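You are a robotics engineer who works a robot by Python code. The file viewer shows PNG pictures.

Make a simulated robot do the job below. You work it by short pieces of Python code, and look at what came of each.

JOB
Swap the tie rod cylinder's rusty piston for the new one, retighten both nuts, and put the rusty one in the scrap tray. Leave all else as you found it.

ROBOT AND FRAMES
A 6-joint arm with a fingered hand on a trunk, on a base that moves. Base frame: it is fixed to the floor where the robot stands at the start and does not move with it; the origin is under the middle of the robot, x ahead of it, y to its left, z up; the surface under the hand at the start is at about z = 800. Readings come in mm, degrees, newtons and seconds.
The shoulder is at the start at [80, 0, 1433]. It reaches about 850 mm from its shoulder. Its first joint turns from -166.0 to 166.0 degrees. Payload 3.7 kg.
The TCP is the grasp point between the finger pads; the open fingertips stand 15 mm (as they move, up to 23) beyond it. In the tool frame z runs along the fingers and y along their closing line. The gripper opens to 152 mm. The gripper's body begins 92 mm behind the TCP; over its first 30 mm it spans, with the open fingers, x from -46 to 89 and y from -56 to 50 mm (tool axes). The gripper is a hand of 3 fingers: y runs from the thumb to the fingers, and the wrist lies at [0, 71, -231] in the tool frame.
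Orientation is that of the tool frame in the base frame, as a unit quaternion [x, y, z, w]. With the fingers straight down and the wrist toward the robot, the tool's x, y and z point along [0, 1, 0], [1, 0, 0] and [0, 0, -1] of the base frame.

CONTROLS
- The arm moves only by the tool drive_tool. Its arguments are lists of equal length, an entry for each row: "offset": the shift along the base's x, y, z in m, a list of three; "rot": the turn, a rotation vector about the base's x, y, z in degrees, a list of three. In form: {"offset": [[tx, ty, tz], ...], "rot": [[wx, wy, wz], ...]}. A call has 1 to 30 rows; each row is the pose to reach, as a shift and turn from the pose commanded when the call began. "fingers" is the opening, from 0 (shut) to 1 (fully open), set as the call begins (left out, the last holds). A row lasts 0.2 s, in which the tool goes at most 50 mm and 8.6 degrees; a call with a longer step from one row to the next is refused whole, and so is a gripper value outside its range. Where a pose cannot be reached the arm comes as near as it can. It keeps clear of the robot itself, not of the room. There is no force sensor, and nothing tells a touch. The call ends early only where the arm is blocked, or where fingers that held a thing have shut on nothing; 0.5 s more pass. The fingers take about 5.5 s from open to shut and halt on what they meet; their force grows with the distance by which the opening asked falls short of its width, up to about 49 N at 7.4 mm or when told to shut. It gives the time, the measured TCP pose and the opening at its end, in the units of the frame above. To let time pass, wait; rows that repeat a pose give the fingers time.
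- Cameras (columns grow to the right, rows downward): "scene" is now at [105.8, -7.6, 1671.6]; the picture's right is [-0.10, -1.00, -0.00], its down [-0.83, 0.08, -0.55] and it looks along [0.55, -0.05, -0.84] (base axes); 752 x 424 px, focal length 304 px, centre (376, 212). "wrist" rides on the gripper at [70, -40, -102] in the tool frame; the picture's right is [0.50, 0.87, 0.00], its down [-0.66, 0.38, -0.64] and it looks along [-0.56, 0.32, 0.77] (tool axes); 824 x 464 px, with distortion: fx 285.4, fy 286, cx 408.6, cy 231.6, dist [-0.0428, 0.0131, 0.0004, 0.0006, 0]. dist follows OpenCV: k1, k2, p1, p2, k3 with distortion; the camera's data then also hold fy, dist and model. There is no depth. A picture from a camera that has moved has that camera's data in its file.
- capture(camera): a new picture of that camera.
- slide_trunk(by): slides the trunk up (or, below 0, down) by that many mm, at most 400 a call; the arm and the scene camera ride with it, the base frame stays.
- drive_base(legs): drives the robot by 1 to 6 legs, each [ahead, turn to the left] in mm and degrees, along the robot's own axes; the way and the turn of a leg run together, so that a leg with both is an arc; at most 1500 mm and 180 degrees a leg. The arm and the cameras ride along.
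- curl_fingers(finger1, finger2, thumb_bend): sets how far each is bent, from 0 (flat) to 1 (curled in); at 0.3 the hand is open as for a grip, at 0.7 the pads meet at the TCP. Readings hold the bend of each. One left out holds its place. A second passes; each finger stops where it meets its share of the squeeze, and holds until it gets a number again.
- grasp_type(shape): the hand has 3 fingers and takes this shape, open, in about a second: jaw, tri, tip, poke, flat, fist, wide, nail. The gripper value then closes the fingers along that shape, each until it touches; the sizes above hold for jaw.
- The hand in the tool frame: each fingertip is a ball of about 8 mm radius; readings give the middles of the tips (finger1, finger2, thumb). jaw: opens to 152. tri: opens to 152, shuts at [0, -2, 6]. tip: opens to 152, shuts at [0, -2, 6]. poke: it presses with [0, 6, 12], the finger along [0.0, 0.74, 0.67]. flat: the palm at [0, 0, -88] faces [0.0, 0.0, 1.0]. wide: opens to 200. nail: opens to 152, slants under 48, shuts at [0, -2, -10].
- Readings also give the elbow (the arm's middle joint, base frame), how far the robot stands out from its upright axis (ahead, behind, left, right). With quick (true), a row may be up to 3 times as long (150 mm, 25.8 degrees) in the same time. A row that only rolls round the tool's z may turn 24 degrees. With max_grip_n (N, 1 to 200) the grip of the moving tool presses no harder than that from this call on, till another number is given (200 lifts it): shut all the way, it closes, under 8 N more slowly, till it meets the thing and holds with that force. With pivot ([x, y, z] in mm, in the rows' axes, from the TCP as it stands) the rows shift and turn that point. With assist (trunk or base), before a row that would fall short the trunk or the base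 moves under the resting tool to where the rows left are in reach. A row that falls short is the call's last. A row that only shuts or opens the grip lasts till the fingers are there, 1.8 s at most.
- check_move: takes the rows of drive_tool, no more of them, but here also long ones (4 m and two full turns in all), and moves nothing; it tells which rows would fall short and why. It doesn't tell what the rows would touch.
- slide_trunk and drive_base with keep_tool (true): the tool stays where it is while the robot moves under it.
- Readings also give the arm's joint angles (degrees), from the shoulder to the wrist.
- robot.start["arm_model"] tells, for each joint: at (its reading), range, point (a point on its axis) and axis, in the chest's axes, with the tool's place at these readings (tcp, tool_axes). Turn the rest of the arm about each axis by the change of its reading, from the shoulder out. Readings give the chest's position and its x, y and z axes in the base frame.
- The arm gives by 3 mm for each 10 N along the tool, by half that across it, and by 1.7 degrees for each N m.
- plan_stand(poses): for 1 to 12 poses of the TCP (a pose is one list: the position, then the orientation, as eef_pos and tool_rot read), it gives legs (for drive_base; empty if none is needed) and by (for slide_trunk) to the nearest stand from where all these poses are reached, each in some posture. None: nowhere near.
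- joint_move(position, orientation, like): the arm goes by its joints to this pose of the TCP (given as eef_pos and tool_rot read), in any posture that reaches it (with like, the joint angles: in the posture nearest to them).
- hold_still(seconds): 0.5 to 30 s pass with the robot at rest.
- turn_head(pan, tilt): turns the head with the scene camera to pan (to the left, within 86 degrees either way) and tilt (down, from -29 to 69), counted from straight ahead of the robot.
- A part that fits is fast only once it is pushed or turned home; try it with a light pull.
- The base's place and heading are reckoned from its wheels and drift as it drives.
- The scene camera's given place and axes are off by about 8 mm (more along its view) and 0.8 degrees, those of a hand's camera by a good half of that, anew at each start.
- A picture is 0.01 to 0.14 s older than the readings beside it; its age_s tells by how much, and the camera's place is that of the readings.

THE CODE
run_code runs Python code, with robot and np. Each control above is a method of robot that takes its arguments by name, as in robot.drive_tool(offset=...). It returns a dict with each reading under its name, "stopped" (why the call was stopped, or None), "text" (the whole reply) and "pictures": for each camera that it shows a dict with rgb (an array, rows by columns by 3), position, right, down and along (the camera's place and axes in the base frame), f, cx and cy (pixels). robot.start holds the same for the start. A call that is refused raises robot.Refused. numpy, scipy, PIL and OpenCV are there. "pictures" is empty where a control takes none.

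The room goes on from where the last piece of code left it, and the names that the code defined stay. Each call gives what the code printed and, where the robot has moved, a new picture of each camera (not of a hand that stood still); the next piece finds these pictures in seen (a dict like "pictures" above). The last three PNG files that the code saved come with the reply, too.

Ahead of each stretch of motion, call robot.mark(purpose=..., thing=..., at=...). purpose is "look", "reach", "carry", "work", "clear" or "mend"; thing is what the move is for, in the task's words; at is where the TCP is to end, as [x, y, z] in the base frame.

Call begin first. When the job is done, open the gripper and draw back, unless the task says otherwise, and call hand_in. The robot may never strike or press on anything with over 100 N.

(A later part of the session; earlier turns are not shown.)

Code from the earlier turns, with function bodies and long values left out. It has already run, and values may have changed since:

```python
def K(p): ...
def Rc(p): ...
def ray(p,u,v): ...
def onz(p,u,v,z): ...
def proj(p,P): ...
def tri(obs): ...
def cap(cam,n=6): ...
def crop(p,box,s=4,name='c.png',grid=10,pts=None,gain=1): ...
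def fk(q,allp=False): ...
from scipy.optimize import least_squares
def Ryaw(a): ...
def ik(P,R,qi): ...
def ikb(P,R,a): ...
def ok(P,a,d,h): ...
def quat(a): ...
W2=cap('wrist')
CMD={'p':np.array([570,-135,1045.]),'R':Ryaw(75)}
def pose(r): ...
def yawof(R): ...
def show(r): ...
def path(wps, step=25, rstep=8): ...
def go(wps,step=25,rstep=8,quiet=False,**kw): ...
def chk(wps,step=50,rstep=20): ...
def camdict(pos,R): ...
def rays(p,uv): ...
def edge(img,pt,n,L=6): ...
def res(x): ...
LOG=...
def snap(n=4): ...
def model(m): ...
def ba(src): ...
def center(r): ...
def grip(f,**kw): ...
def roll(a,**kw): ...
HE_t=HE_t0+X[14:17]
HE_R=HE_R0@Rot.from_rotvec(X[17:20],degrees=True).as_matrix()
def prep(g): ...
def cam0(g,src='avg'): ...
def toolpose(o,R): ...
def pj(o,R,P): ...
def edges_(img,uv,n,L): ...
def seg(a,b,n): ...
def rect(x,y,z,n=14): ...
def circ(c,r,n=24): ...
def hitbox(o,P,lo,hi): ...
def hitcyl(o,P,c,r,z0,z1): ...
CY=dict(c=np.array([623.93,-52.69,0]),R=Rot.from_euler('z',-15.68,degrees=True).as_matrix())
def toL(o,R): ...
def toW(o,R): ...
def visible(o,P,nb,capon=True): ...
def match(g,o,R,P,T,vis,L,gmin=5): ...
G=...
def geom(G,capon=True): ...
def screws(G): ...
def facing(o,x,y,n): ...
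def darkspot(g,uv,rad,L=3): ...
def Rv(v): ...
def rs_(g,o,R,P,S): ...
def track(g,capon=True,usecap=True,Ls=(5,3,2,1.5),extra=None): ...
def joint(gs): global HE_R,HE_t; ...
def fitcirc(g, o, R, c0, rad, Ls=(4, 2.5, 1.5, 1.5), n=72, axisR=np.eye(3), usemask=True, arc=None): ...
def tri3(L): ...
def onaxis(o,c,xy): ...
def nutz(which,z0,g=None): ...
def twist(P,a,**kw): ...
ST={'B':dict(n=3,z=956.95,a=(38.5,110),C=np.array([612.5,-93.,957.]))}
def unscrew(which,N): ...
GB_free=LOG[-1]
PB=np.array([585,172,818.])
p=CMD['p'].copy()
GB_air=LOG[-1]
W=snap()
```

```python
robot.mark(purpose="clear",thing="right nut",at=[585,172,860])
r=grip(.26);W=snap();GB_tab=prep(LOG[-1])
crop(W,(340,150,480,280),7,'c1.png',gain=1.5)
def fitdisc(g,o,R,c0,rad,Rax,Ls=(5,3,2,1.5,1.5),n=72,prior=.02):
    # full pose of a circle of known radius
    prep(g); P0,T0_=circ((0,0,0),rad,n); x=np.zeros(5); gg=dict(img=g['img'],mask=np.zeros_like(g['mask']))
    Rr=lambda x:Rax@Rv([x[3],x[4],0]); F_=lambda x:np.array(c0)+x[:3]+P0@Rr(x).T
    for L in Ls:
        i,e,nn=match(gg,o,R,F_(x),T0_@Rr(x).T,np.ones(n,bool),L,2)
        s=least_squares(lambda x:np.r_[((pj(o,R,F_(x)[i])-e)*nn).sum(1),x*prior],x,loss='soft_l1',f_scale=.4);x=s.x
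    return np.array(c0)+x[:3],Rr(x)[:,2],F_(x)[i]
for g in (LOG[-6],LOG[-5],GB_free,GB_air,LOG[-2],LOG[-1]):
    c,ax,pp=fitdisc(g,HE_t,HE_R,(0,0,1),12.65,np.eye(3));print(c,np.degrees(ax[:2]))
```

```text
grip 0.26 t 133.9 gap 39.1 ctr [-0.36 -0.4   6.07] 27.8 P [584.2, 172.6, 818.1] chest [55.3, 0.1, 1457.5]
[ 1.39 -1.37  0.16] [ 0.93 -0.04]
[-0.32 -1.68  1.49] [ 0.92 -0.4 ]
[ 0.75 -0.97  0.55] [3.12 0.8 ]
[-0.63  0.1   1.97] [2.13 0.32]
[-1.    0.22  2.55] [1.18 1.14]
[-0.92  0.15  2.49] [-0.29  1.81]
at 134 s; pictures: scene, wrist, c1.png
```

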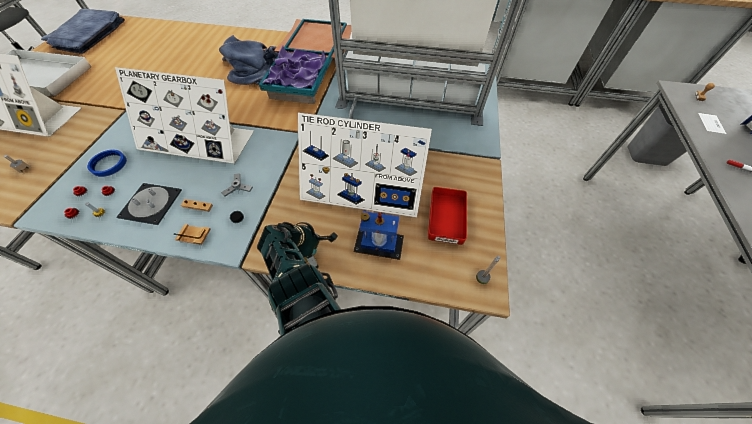

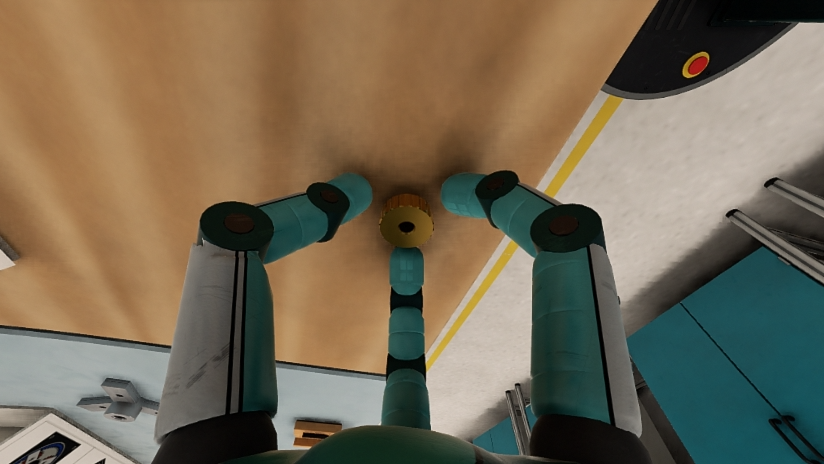

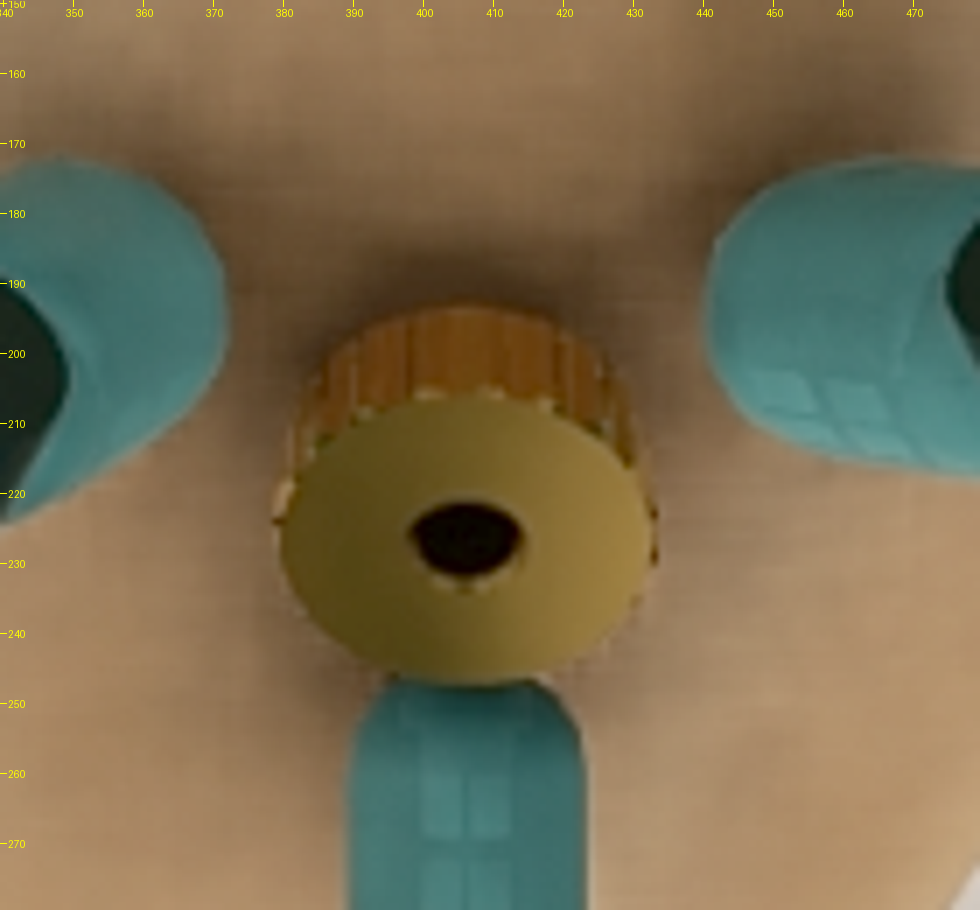

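```python
CA=np.array([635.2,-13.2,957.])
chk([([585,172,860],150),([595,130,990],135),(CA+[0,0,55],110),(CA,99),(CA,165),(CA,167),(CA,169)])
robot.mark(purpose="reach",thing="left nut",at=CA.tolist())
r=go([([585,172,850],150,16),([590,150,950],142),([605,90,1005],128),(CA+[0,15,50],112),(CA+[0,0,25],106,12)],step=35)
W=snap();track(LOG[-1]);print(LOG[-1]['fit'],toolpose(*toW(*LOG[-1]['cam']))[0],nutz('A',956.3))
crop(W,(300,50,520,280),5,'c1.png',gain=1.5,pts=pj(*LOG[-1]['cam'],geom(G)[0][LOG[-1]['m'][0]]))
```

```text
every row is in reach
fingertips at the last pose, as now bent (base frame): [[617.0, -34.0, 951.0], [626.0, 13.0, 951.0], [663.0, -19.0, 951.0]]
t 137.2 P [635.4 -13.6 983.4] yaw 106.0 tilt [-0.02  0.11] cmd [635.2 -13.2 982. ] 106.0 gap 39.1 stop None
   tips [ 23.8  13.4   5.9 -25.3  14.2   5.6   0.6 -28.2   6.4] q [-6.4, 34.0, 0.0, 67.9, -39.3, -92.9, -105.0] chest [56.0, -0.3, 1457.5]
(54, 1, 0.1, array([-0.1 , -0.77, -1.01, -0.01, -0.06,  0.  ])) [635.62 -14.76 983.04] (np.float64(956.1414406001375), np.float64(0.2305610210718517), np.float64(12.67182913811999))
at 137 s; pictures: scene, wrist, c1.png
```

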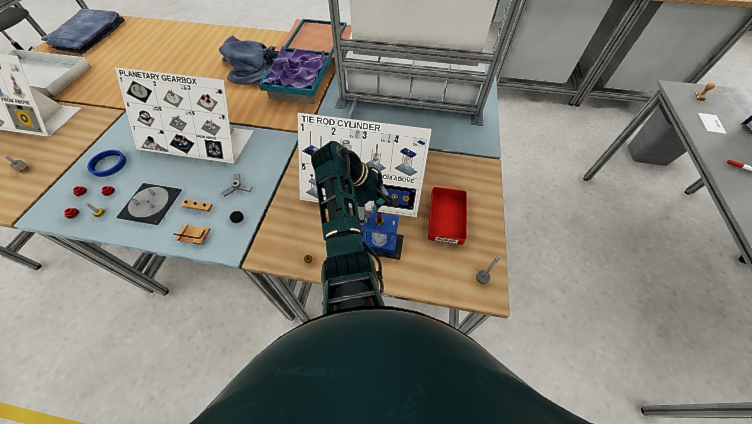

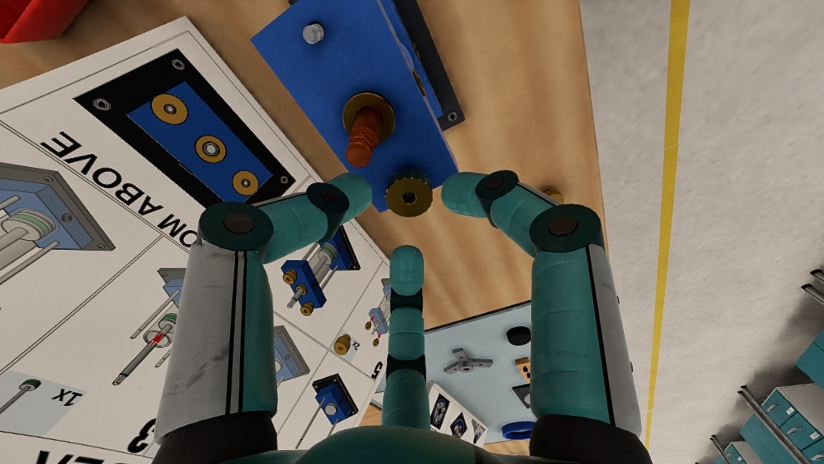

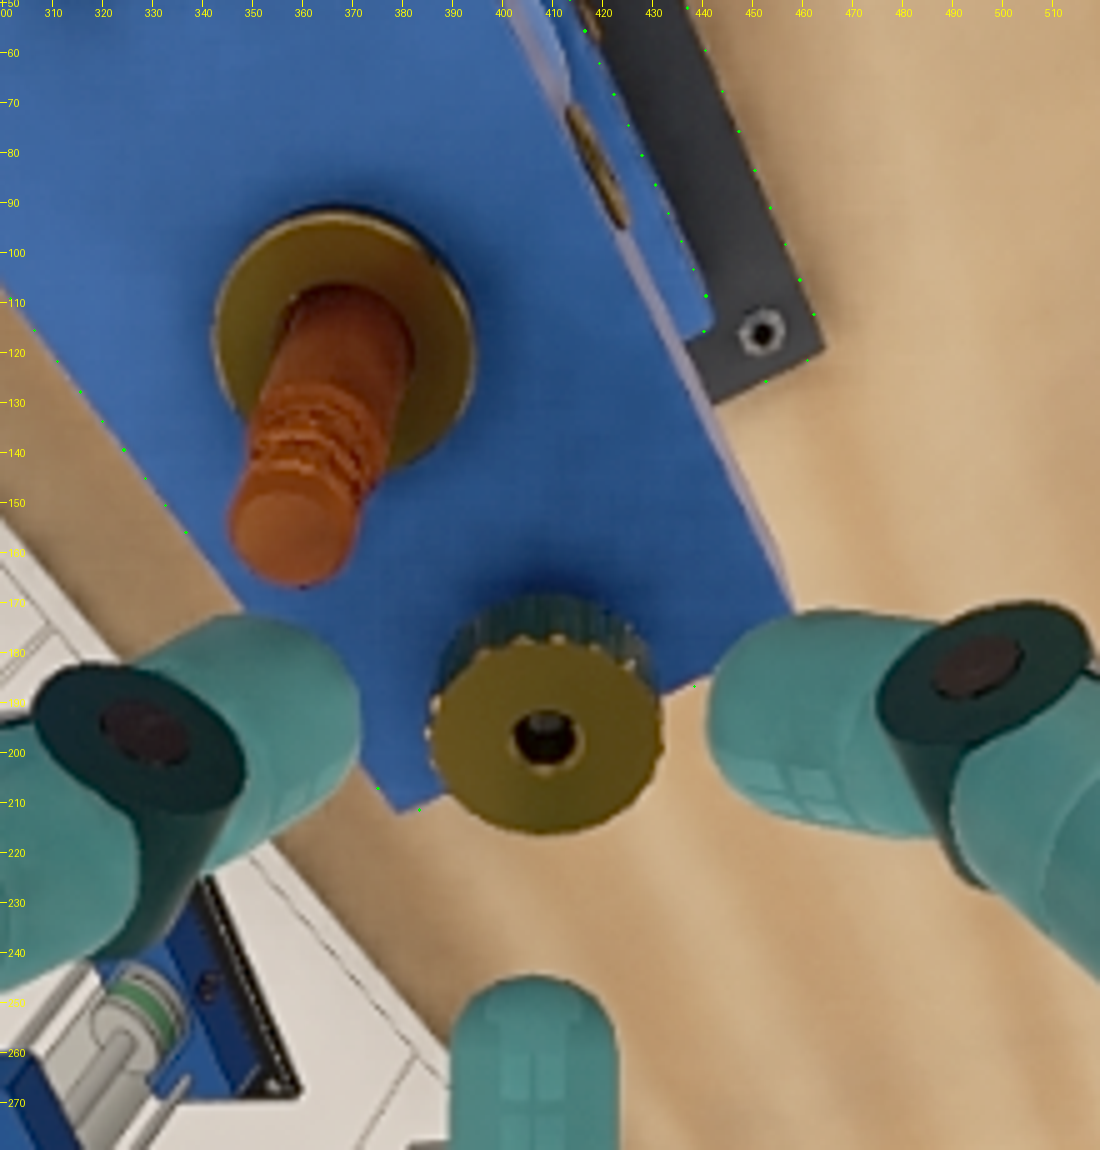

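```python
CA=np.array([634.9,-12.9,957.])
r=go([(CA-[0,0,.4],100.5)],step=8,fingers=.24);Wa=snap();print(nutz('A',956.3),toolpose(*toW(*LOG[-1]['cam']))[0])
robot.mark(purpose="work",thing="left nut",at=CA.tolist())
r=grip(0,max_grip_n=40)
r=go([(CA,167)],rstep=8.4);Wb=snap();print(nutz('A',956.5),LOG[-1]['fit'],toolpose(*toW(*LOG[-1]['cam']))[0])
r=grip(.24);Wc=snap();print(nutz('A',956.5),LOG[-1]['fit'],toolpose(*toW(*LOG[-1]['cam']))[0])
crop(Wa,(280,70,530,280),4,'c1.png',gain=1.5)
crop(Wc,(280,70,530,280),4,'c2.png',gain=1.5)
```

```text
t 138.4 P [635.1 -12.3 956.8] yaw 100.6 tilt [-0.01  0.11] cmd [634.9 -12.9 956.6] 100.5 gap 35.2 stop None
   tips [ 22.6  13.2   6.  -23.2  13.2   6.5  -0.4 -26.1   6.2] q [-6.6, 35.3, 0.0, 59.9, -39.8, -91.4, -96.5] chest [56.0, 0.1, 1457.5]
(np.float64(956.3425424500806), np.float64(0.21795810195907575), np.float64(12.653473331901626)) [634.7  -12.98 957.72]
grip 0 t 140.3 gap 20.4 ctr [-0.3  0.7  5.5] 17.7 P [633.8, -13.5, 956.9] chest [56.2, -0.3, 1457.5]
t 142.4 P [635.5 -14.4 956.9] yaw 167.2 tilt [-0.11 -0.23] cmd [634.9 -12.9 957. ] 167.0 gap 20.5 stop None
   tips [ 15.3   9.1   6.5 -16.    8.9   4.5  -0.9 -17.    6.1] q [-0.5, 23.5, 0.0, 80.3, -9.6, -65.0, -165.9] chest [56.4, -0.8, 1457.5]
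(np.float64(956.5690282543519), np.float64(0.10697029983231084), np.float64(12.635509403210271)) (84, 1, 0.12, array([-0.56,  0.26, -0.32,  0.05,  0.07,  0.09])) [634.52 -13.38 956.78]
grip 0.24 t 144.1 gap 36.4 ctr [-0.22  0.43  5.87] 26.5 P [633.2, -13.4, 956.2] chest [55.8, 0.2, 1457.5]
(np.float64(956.387343278098), np.float64(0.022166103839602012), np.float64(12.6412694081663)) (37, 1, 0.19, array([ 0.02,  0.27, -0.22,  0.06, -0.01,  0.06])) [632.87 -12.96 956.16]
at 144 s; pictures: scene, wrist, c1.png, c2.png
```

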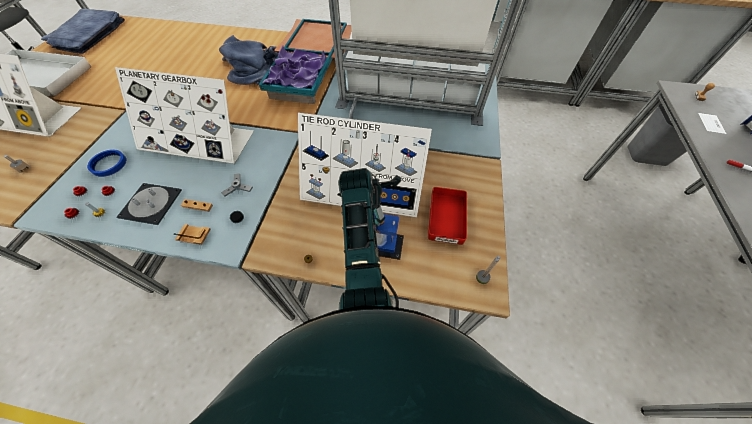

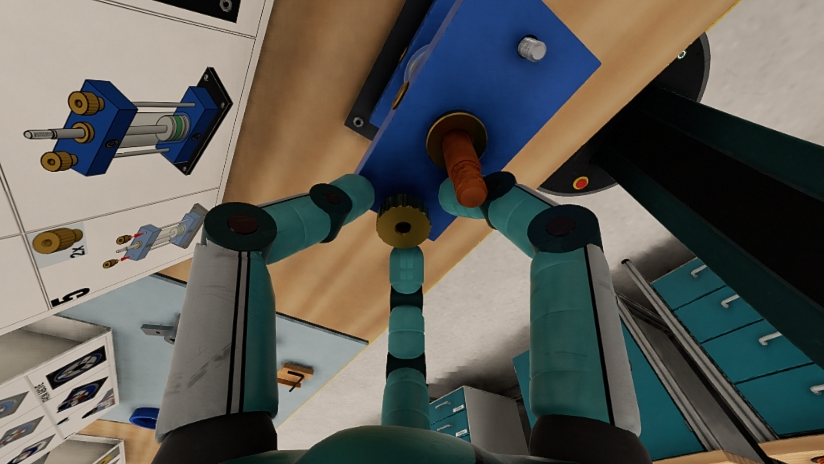

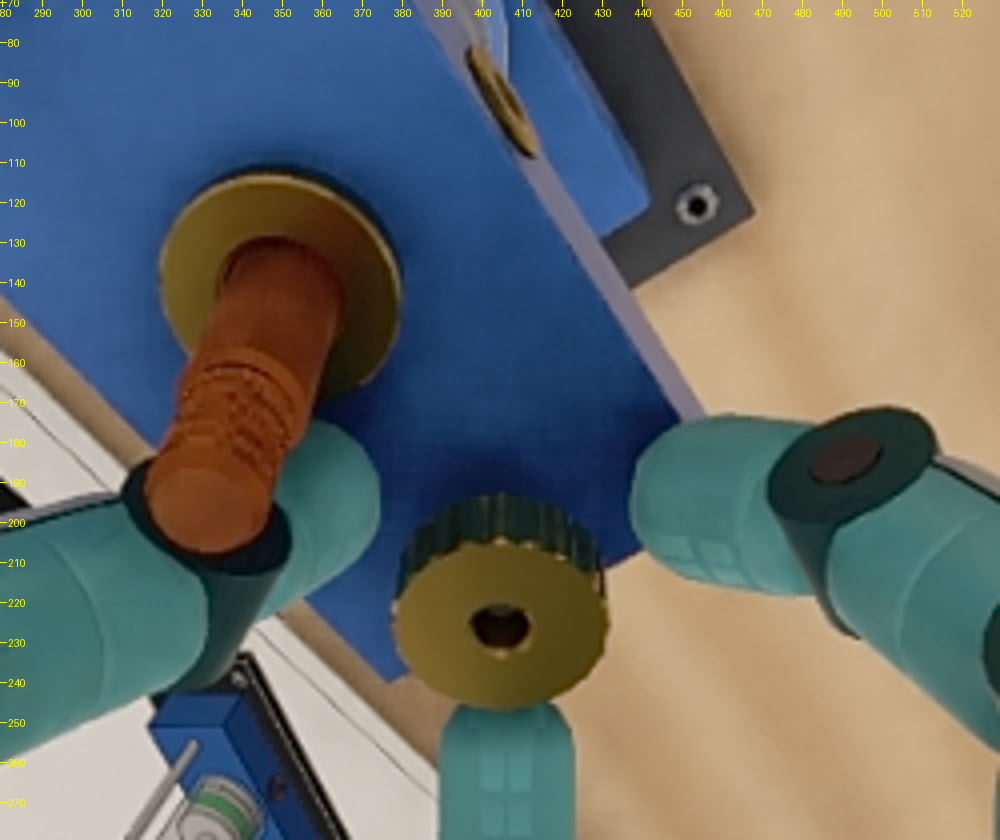

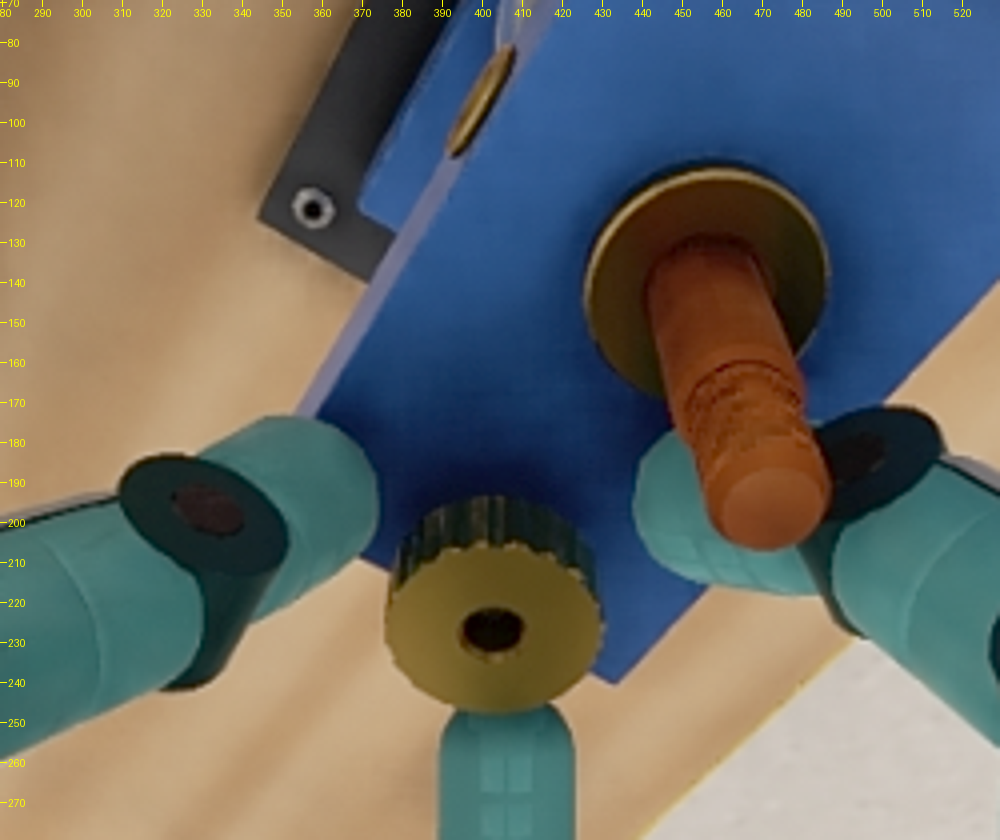

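```python
ST['A']=dict(n=1,z=956.55,a=(99.5,169),C=np.array([635.3,-13.1,957.]));unscrew('A',10)
```

```text
2 t 148.1 gap 20.9 20.8 [0.1  0.57 5.57] yaw 169.3 z 956.58 lat 0.05 rad 12.72 [-0.74  0.44 -1.18]
3 t 153.9 gap 21.7 21.6 [0.07 0.05 5.83] yaw 169.1 z 956.75 lat 0.04 rad 12.73 [-0.65 -0.04 -1.44]
4 t 158.5 gap 20.4 21.0 [-0.28  0.67  5.97] yaw 169.0 z 956.95 lat 0.06 rad 12.69 [-1.09 -0.27 -1.39]
5 t 163.7 gap 21.8 21.8 [-0.33  0.06  5.43] yaw 169.0 z 957.38 lat 0.16 rad 12.69 [-0.42  0.47 -1.84]
6 t 169.6 gap 20.4 19.8 [0.1  0.71 6.  ] yaw 169.0 z 957.28 lat 0.09 rad 12.71 [-0.42 -0.05 -1.11]
7 t 174.9 gap 22.1 21.6 [0.09 0.14 6.07] yaw 169.0 z 957.71 lat 0.23 rad 12.71 [-0.53  0.06 -1.72]
8 t 180.1 gap 21.0 20.7 [0.29 0.54 6.17] yaw 169.2 z 957.81 lat 0.03 rad 12.68 [-0.64  0.5  -1.09]
9 t 186.1 gap 19.6 19.6 [-0.14  0.12  6.13] yaw 169.0 z 957.65 lat 0.13 rad 12.81 [-0.86 -0.03 -1.48]
10 t 191.5 gap 22.2 22.1 [0.01 0.65 5.9 ] yaw 169.1 z 957.89 lat 0.12 rad 12.73 [-0.93 -0.59 -1.56]
11 t 196.3 gap 23.1 23.6 [-0.1   0.44  5.77] yaw 169.0 z 958.13 lat 0.13 rad 12.76 [-0.9  -0.   -1.54]
at 198 s; pictures: scene, wrist
```

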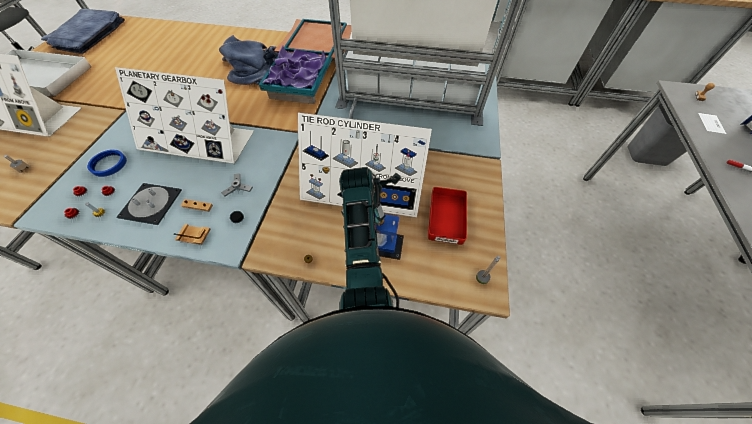

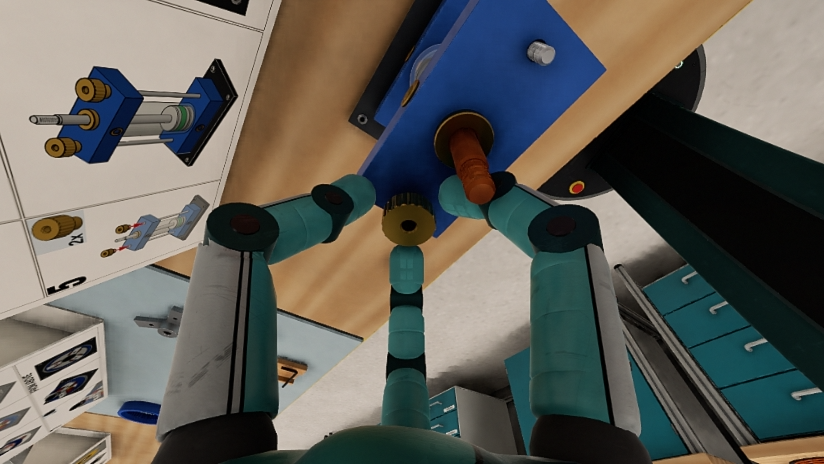

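```python
unscrew('A',14)
```

```text
12 t 201.9 gap 22.8 22.3 [-0.25  0.85  5.6 ] yaw 169.3 z 958.38 lat 0.08 rad 12.77 [-0.7   0.38 -1.07]
13 t 208.0 gap 23.1 22.6 [ 0.16 -0.13  5.87] yaw 169.1 z 958.58 lat 0.01 rad 12.75 [-0.99 -0.11 -1.22]
14 t 214.1 gap 22.1 21.0 [0.22 0.06 5.53] yaw 169.2 z 958.94 lat 0.04 rad 12.67 [-1.09  0.1  -1.09]
15 t 219.9 gap 21.3 20.8 [-0.22  0.58  5.87] yaw 169.1 z 959.09 lat 0.00 rad 12.70 [-0.71  0.02 -1.15]
16 t 226.4 gap 23.5 23.4 [-0.24  0.07  4.8 ] yaw 169.0 z 959.44 lat 0.09 rad 12.64 [-1.28  0.39 -1.37]
17 t 232.1 gap 23.2 22.6 [0.6 0.2 6.1] yaw 169.0 z 959.52 lat 0.01 rad 12.68 [-0.99  0.02 -0.98]
18 t 239.0 gap 21.5 21.4 [1.06 0.39 5.93] yaw 169.1 z 959.45 lat 0.17 rad 12.67 [-1.18  0.82 -1.11]
19 t 243.6 gap 21.8 22.2 [0.01 0.17 5.37] yaw 168.8 z 959.82 lat 0.05 rad 12.62 [-0.53  0.22 -0.28]
20 t 248.3 gap 21.7 20.9 [0.52 0.49 6.  ] yaw 169.1 z 960.05 lat 0.02 rad 12.61 [-0.73  0.67 -0.33]
21 t 252.7 gap 19.4 19.9 [1.16 0.74 6.1 ] yaw 169.0 z 959.85 lat 0.20 rad 12.77 [-0.12 -0.03 -0.81]
22 t 257.2 gap 23.2 23.0 [-0.65 -0.62  5.07] yaw 169.0 z 962.84 lat 0.47 rad 12.99 [-0.91  0.24  0.83]
check
at 257 s; pictures: scene, wrist
```

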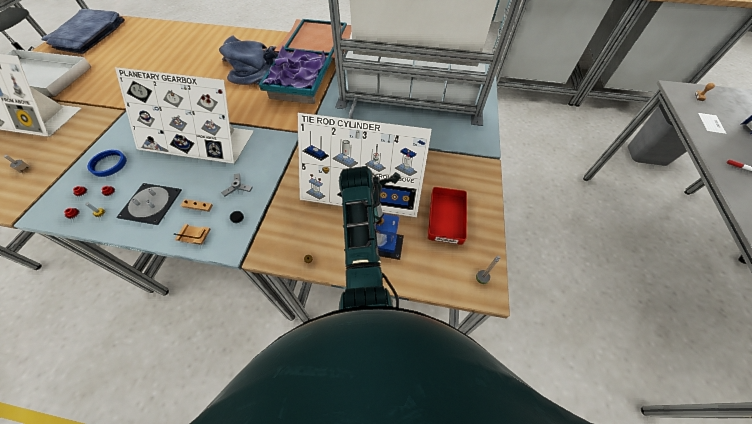

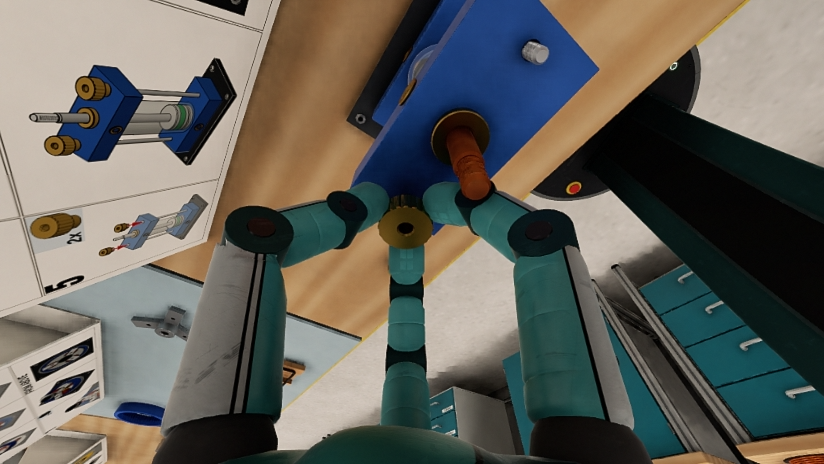

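```python
GA_free=LOG[-1]; PA=np.array([563,106,818.8])
robot.mark(purpose="carry",thing="left nut",at=PA.tolist())
p=CMD['p'].copy()
r=go([(p+[0,0,12],168,3),(p+[0,0,30],160,9)])
W=snap();GA_air=LOG[-1];print(*fitdisc(GA_air,HE_t,HE_R,(0,0,1),12.65,np.eye(3))[:2])
crop(W,(330,20,560,260),4,'c1.png',gain=1.5)
```

```text
t 258.9 P [634.6 -13.6 992.7] yaw 159.9 tilt [ 0.07 -0.09] cmd [635.3  -13.1  991.74] 160.0 gap 23.4 stop None
   tips [ 15.3   9.2   5.8 -16.8   9.1   5.7  -0.6 -19.5   4. ] q [-1.6, 24.9, 0.0, 85.8, -14.5, -73.1, -158.8] chest [56.2, 1.1, 1458.3]
[ 1.4  -1.42 -1.7 ] [ 0.02 -0.    1.  ]
at 259 s; pictures: scene, wrist, c1.png
```

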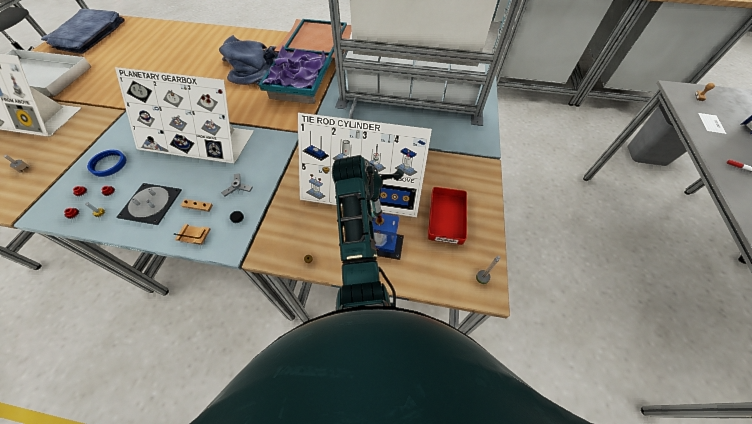

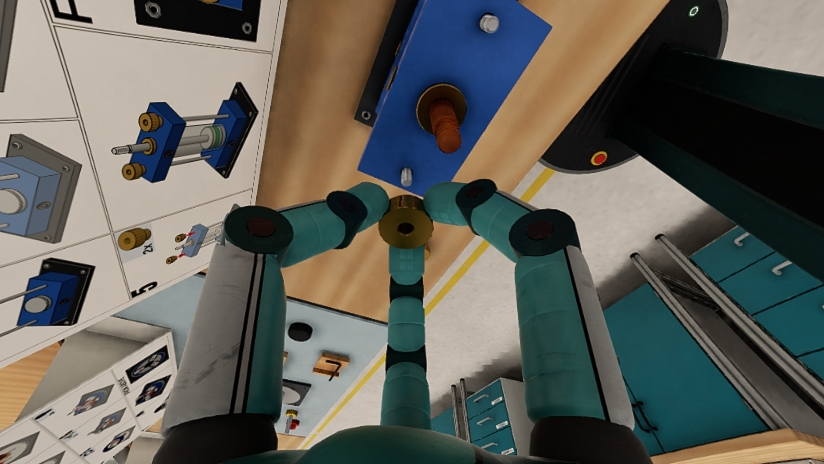

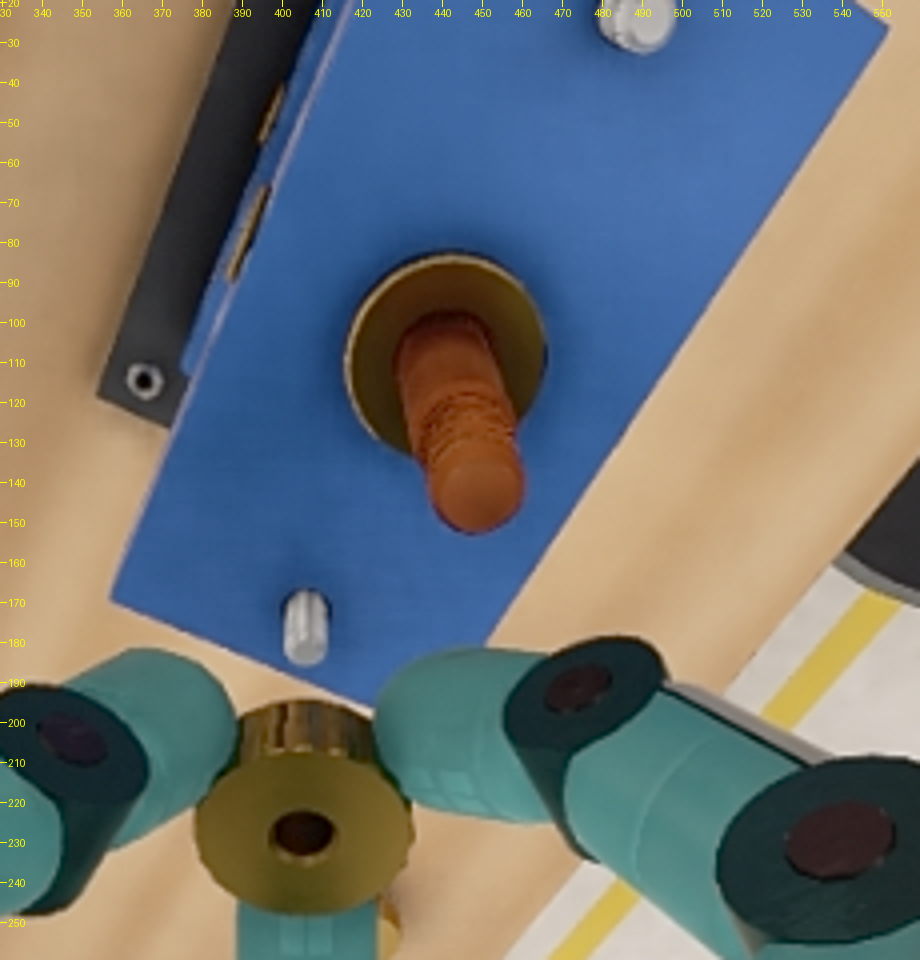

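```python
PA=np.array([563,106,817.3])
r=go([([605,55,995],152),([570,100,955],143),([563,106,890],140),(PA+[0,0,12],140,20),(PA,140,4)],step=35)
W=snap()
robot.mark(purpose="clear",thing="left nut",at=[563,106,860])
r=grip(.26);W=snap();GA_tab=prep(LOG[-1])
for g in LOG[-2:]: print(*fitdisc(g,HE_t,HE_R,(0,0,1),12.65,np.eye(3))[:2])
```

```text
t 262.2 P [562.7 106.8 818.6] yaw 140.3 tilt [-0.1   0.21] cmd [563.  106.  817.3] 140.0 gap 22.2 stop None
   tips [ 15.3   9.2   5.8 -16.8   9.1   5.7  -0.2 -18.9   6.2] q [-22.0, 22.1, 0.0, 51.9, -40.8, -59.7, -101.5] chest [55.6, -0.4, 1457.6]
grip 0.26 t 263.3 gap 38.8 ctr [0.08 0.29 5.97] 26.9 P [562.5, 106.8, 818.8] chest [55.6, -0.5, 1457.6]
[-0.13 -0.97  0.61] [-0.01  0.05  1.  ]
[-0.3  -0.38  2.5 ] [0.01 0.01 1.  ]
at 263 s; pictures: scene, wrist
```

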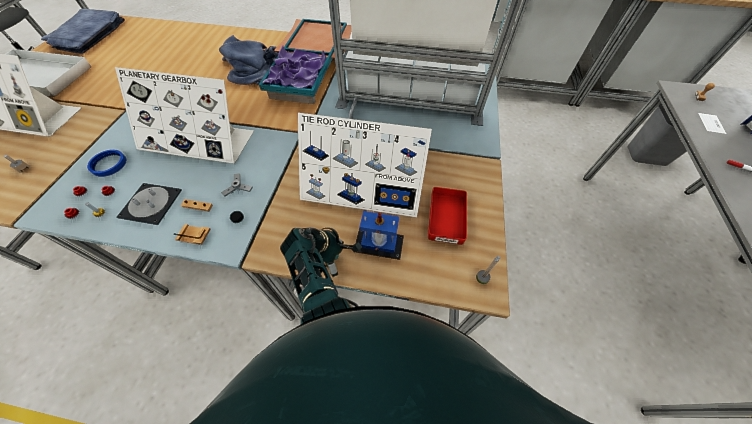

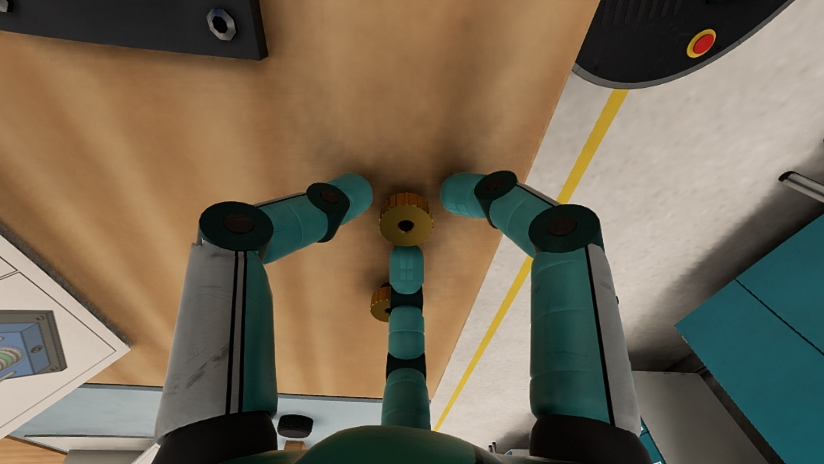

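```python
def L2W(p): return CY['R']@np.array(p,float)+CY['c']
def W2L(p): return (np.array(p,float)-CY['c'])@CY['R']
def true_tool(g=None):
    g=LOG[-1] if g is None else g
    P,R=toolpose(*toW(*g['cam'])); return P,yawof(R),np.degrees(R[:2,2])
GC=L2W((0.33,-20.4,936));print(GC)
robot.mark(purpose="reach",thing="top cap",at=GC.tolist())
r=go([([563,106,850],139,16)],quiet=True)
r=go([([563,100,950],124),([580,50,1008],104),(GC+[-8,30,76],84),(GC+[0,0,62],74.4),(GC+[0,0,35],74.4,14)],step=30,fingers=.58)
W=snap();track(LOG[-1]);print(LOG[-1]['fit'],true_tool())
```

```text
[618.11 -73.78 936.  ]
t 268.4 P [617.9 -76.2 971.5] yaw 74.7 tilt [-0.07  0.36] cmd [618.11 -73.78 971.  ] 74.4 gap 88.1 stop None
   tips [ 44.6  26.5   7.3 -44.4  26.6   6.4   0.2 -52.9   6. ] q [0.8, 38.1, 0.0, 57.8, -39.7, -103.9, -82.7] chest [55.6, -0.5, 1457.6]
(127, 3, 0.13, array([-0.03,  0.68,  0.8 , -0.04,  0.08,  0.03])) (array([618.66, -74.9 , 972.61]), np.float64(74.76036720859766), array([-0.14,  0.17]))
at 268 s; pictures: scene, wrist
```

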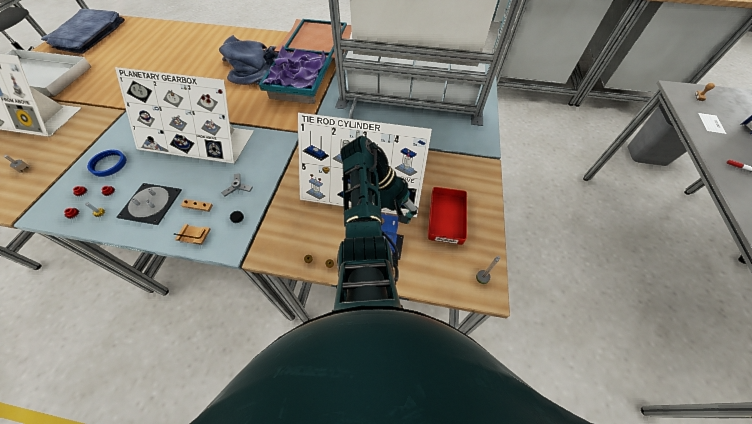

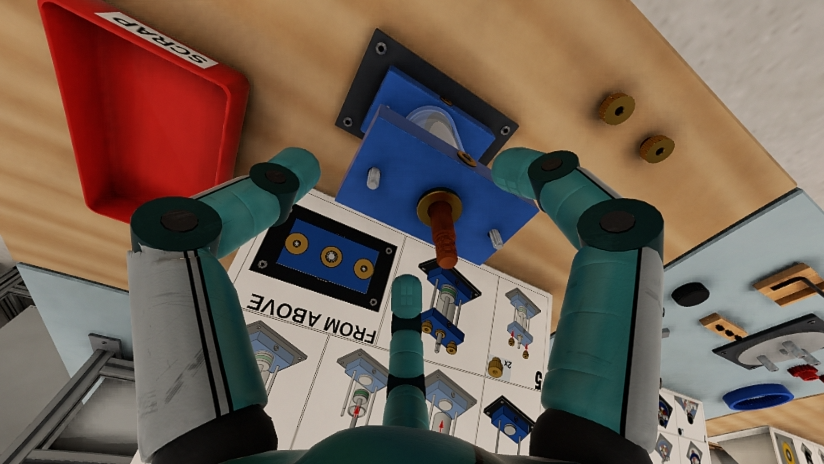

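```python
GCc=GC+[-.4,1,-1]
r=go([(GCc,74.2)],step=10);W=snap();track(LOG[-1]);print(LOG[-1]['fit'],true_tool());GC_open=LOG[-1]
r=grip(0,max_grip_n=25);W=snap();track(LOG[-1]);print(LOG[-1]['fit'],true_tool());GC_grip=LOG[-1];show(r)
crop(W,(290,30,590,320),3.5,'c1.png',gain=1.5)
```

```text
t 269.6 P [618.6 -71.8 936.8] yaw 74.3 tilt [-0.2   0.26] cmd [617.71 -72.78 935.  ] 74.2 gap 88.1 stop None
   tips [ 44.6  26.5   7.3 -44.4  26.6   6.4   0.2 -52.9   6. ] q [0.5, 39.3, 0.0, 47.4, -38.5, -97.3, -76.2] chest [55.8, -0.6, 1457.6]
(128, 3, 0.22, array([ 0.15, -0.24, -0.8 , -0.13,  0.02,  0.14])) (array([618.59, -71.97, 935.55]), np.float64(74.28292725247323), array([-0.09,  0.1 ]))
grip 0 t 271.5 gap 60.4 ctr [-0.95  2.13  5.23] 37.2 P [616.8, -75.9, 934.9] chest [55.6, -1.4, 1456.6]
(103, 3, 0.18, array([ 0.33,  0.97, -0.6 , -0.08,  0.01,  0.06])) (array([617.34, -74.77, 935.02]), np.float64(74.15592520597687), array([-0.14,  0.03]))
t 271.5 P [616.8 -75.9 934.9] yaw 74.1 tilt [-0.1   0.13] cmd [617.71 -72.78 935.  ] 74.2 gap 60.4 stop None
   tips [ 32.3  18.9   5.9 -34.1  19.1   4.9   0.  -35.1   4.9] q [0.7, 39.2, 0.0, 47.5, -38.6, -97.2, -76.3] chest [55.6, -1.4, 1456.6]
at 272 s; pictures: scene, wrist, c1.png
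```

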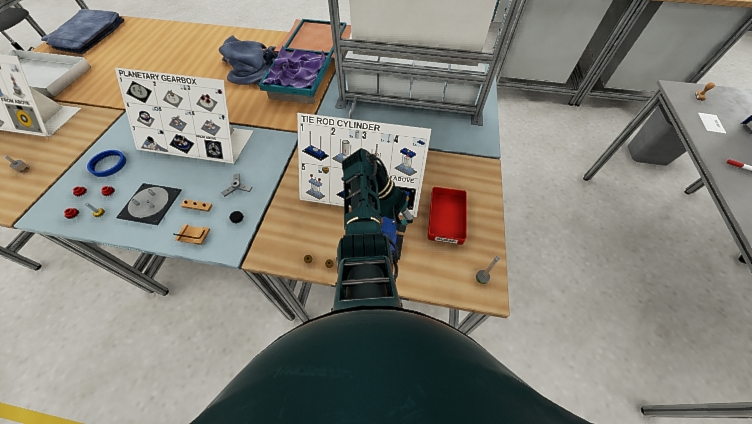

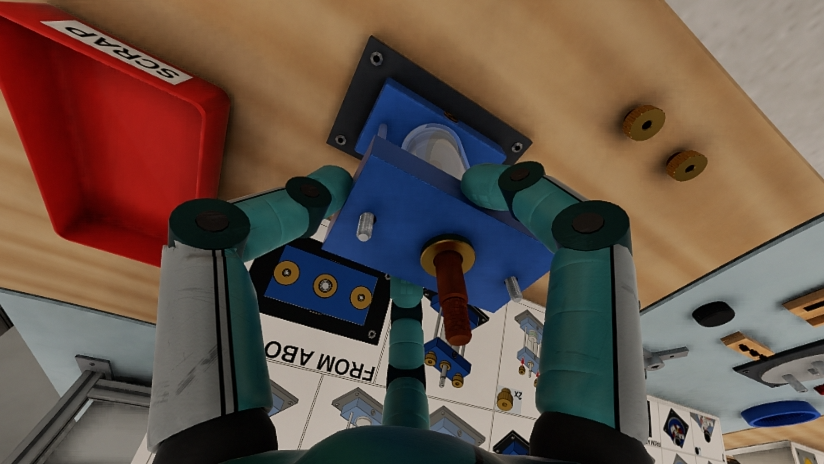

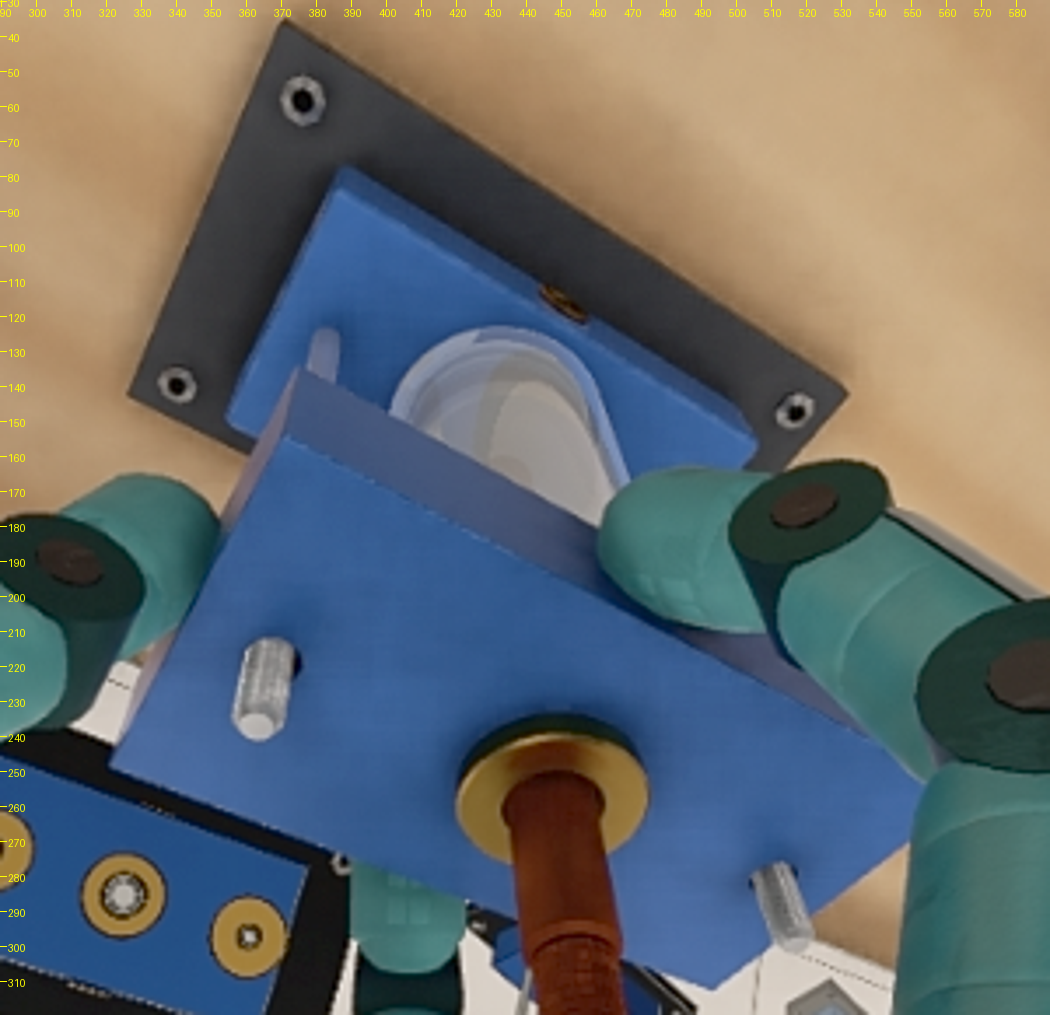

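```python
PC=np.array([492,-222,822.])
robot.mark(purpose="carry",thing="top cap",at=PC.tolist())
p=CMD['p']+[-.7,-1.8,0]
r=go([(p+[0,0,1],None),(p+[0,0,20],None,4)]);W=snap();track(LOG[-1],usecap=False);print(LOG[-1]['fit'],true_tool())
crop(W,(290,10,590,340),3.2,'c1.png',gain=1.5)
```

```text
t 273.2 P [617.6 -76.6 951.9] yaw 74.3 tilt [-0.34  0.05] cmd [617.01 -74.58 955.  ] 74.2 gap 60.2 stop None
   tips [ 32.3  18.9   5.9 -34.1  19.1   4.9   0.1 -34.8   4.4] q [0.8, 38.2, 0.0, 53.2, -39.2, -100.8, -79.5] chest [56.0, -1.3, 1458.6]
(67, 3, 0.16, array([ 0.04, -0.1 ,  0.45, -0.04, -0.06, -0.02])) (array([616.97, -76.1 , 952.92]), np.float64(74.15638548634044), array([-0.2 , -0.11]))
at 273 s; pictures: scene, wrist, c1.png
```

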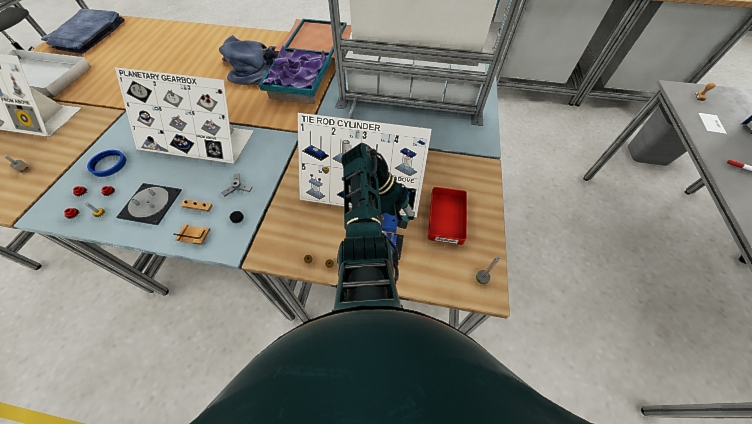

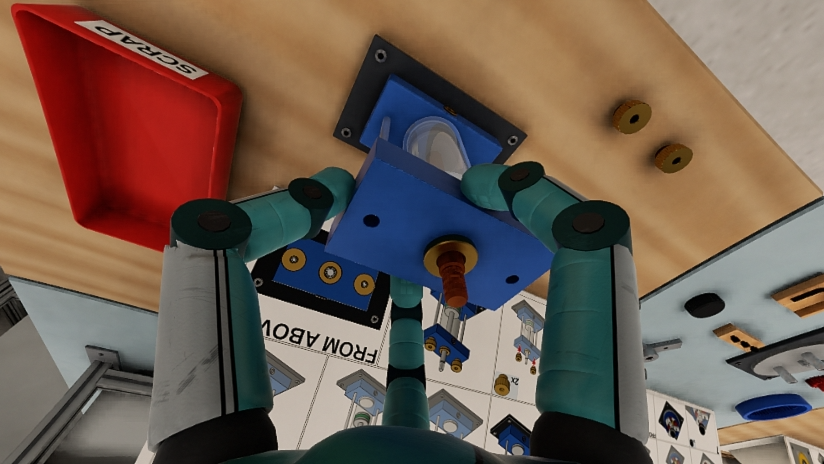

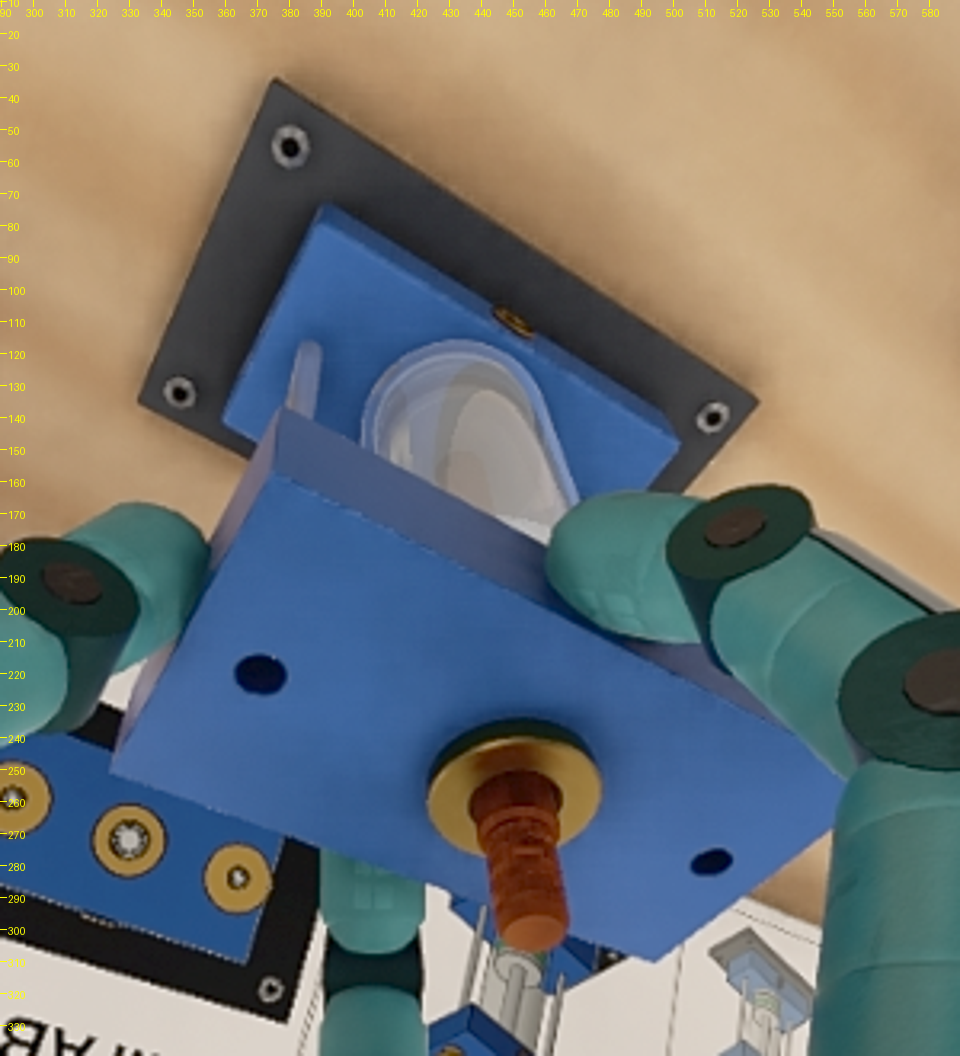

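```python
r=go([(p+[0,.3,45],None,6),(p+[0,.6,85],None,8)]);W=snap();track(LOG[-1],usecap=False);print(LOG[-1]['fit'],true_tool());GC_air=LOG[-1]
crop(W,(290,10,590,340),3.2,'c1.png',gain=1.5)
chk([([570,-130,1015],82),([510,-200,970],88),([492,-222,900],88),(PC,88)])
chk([([570,-130,1015],74),([510,-200,970],74),([492,-222,900],74),(PC,74)])
```

```text
t 275.9 P [ 617.5  -73.8 1021.5] yaw 74.3 tilt [-0.23  0.03] cmd [ 617.01  -73.98 1020.  ] 74.2 gap 60.0 stop None
   tips [ 32.3  18.9   5.9 -34.1  19.1   4.9   1.1 -33.7   5.8] q [0.7, 38.6, 0.0, 67.5, -41.9, -112.0, -89.2] chest [56.3, -0.5, 1458.5]
(70, 3, 0.14, array([ 0.03, -0.05, -0.57, -0.06, -0.03,  0.06])) (array([ 617.44,  -73.71, 1021.22]), np.float64(74.13157486087051), array([-0.07, -0.05]))
every row is in reach
fingertips at the last pose, as now bent (base frame): [[461.0, -202.0, 816.0], [527.0, -204.0, 817.0], [491.0, -256.0, 817.0]]
every row is in reach
fingertips at the last pose, as now bent (base frame): [[466.0, -195.0, 816.0], [530.0, -213.0, 817.0], [483.0, -255.0, 817.0]]
at 276 s; pictures: scene, wrist, c1.png
```

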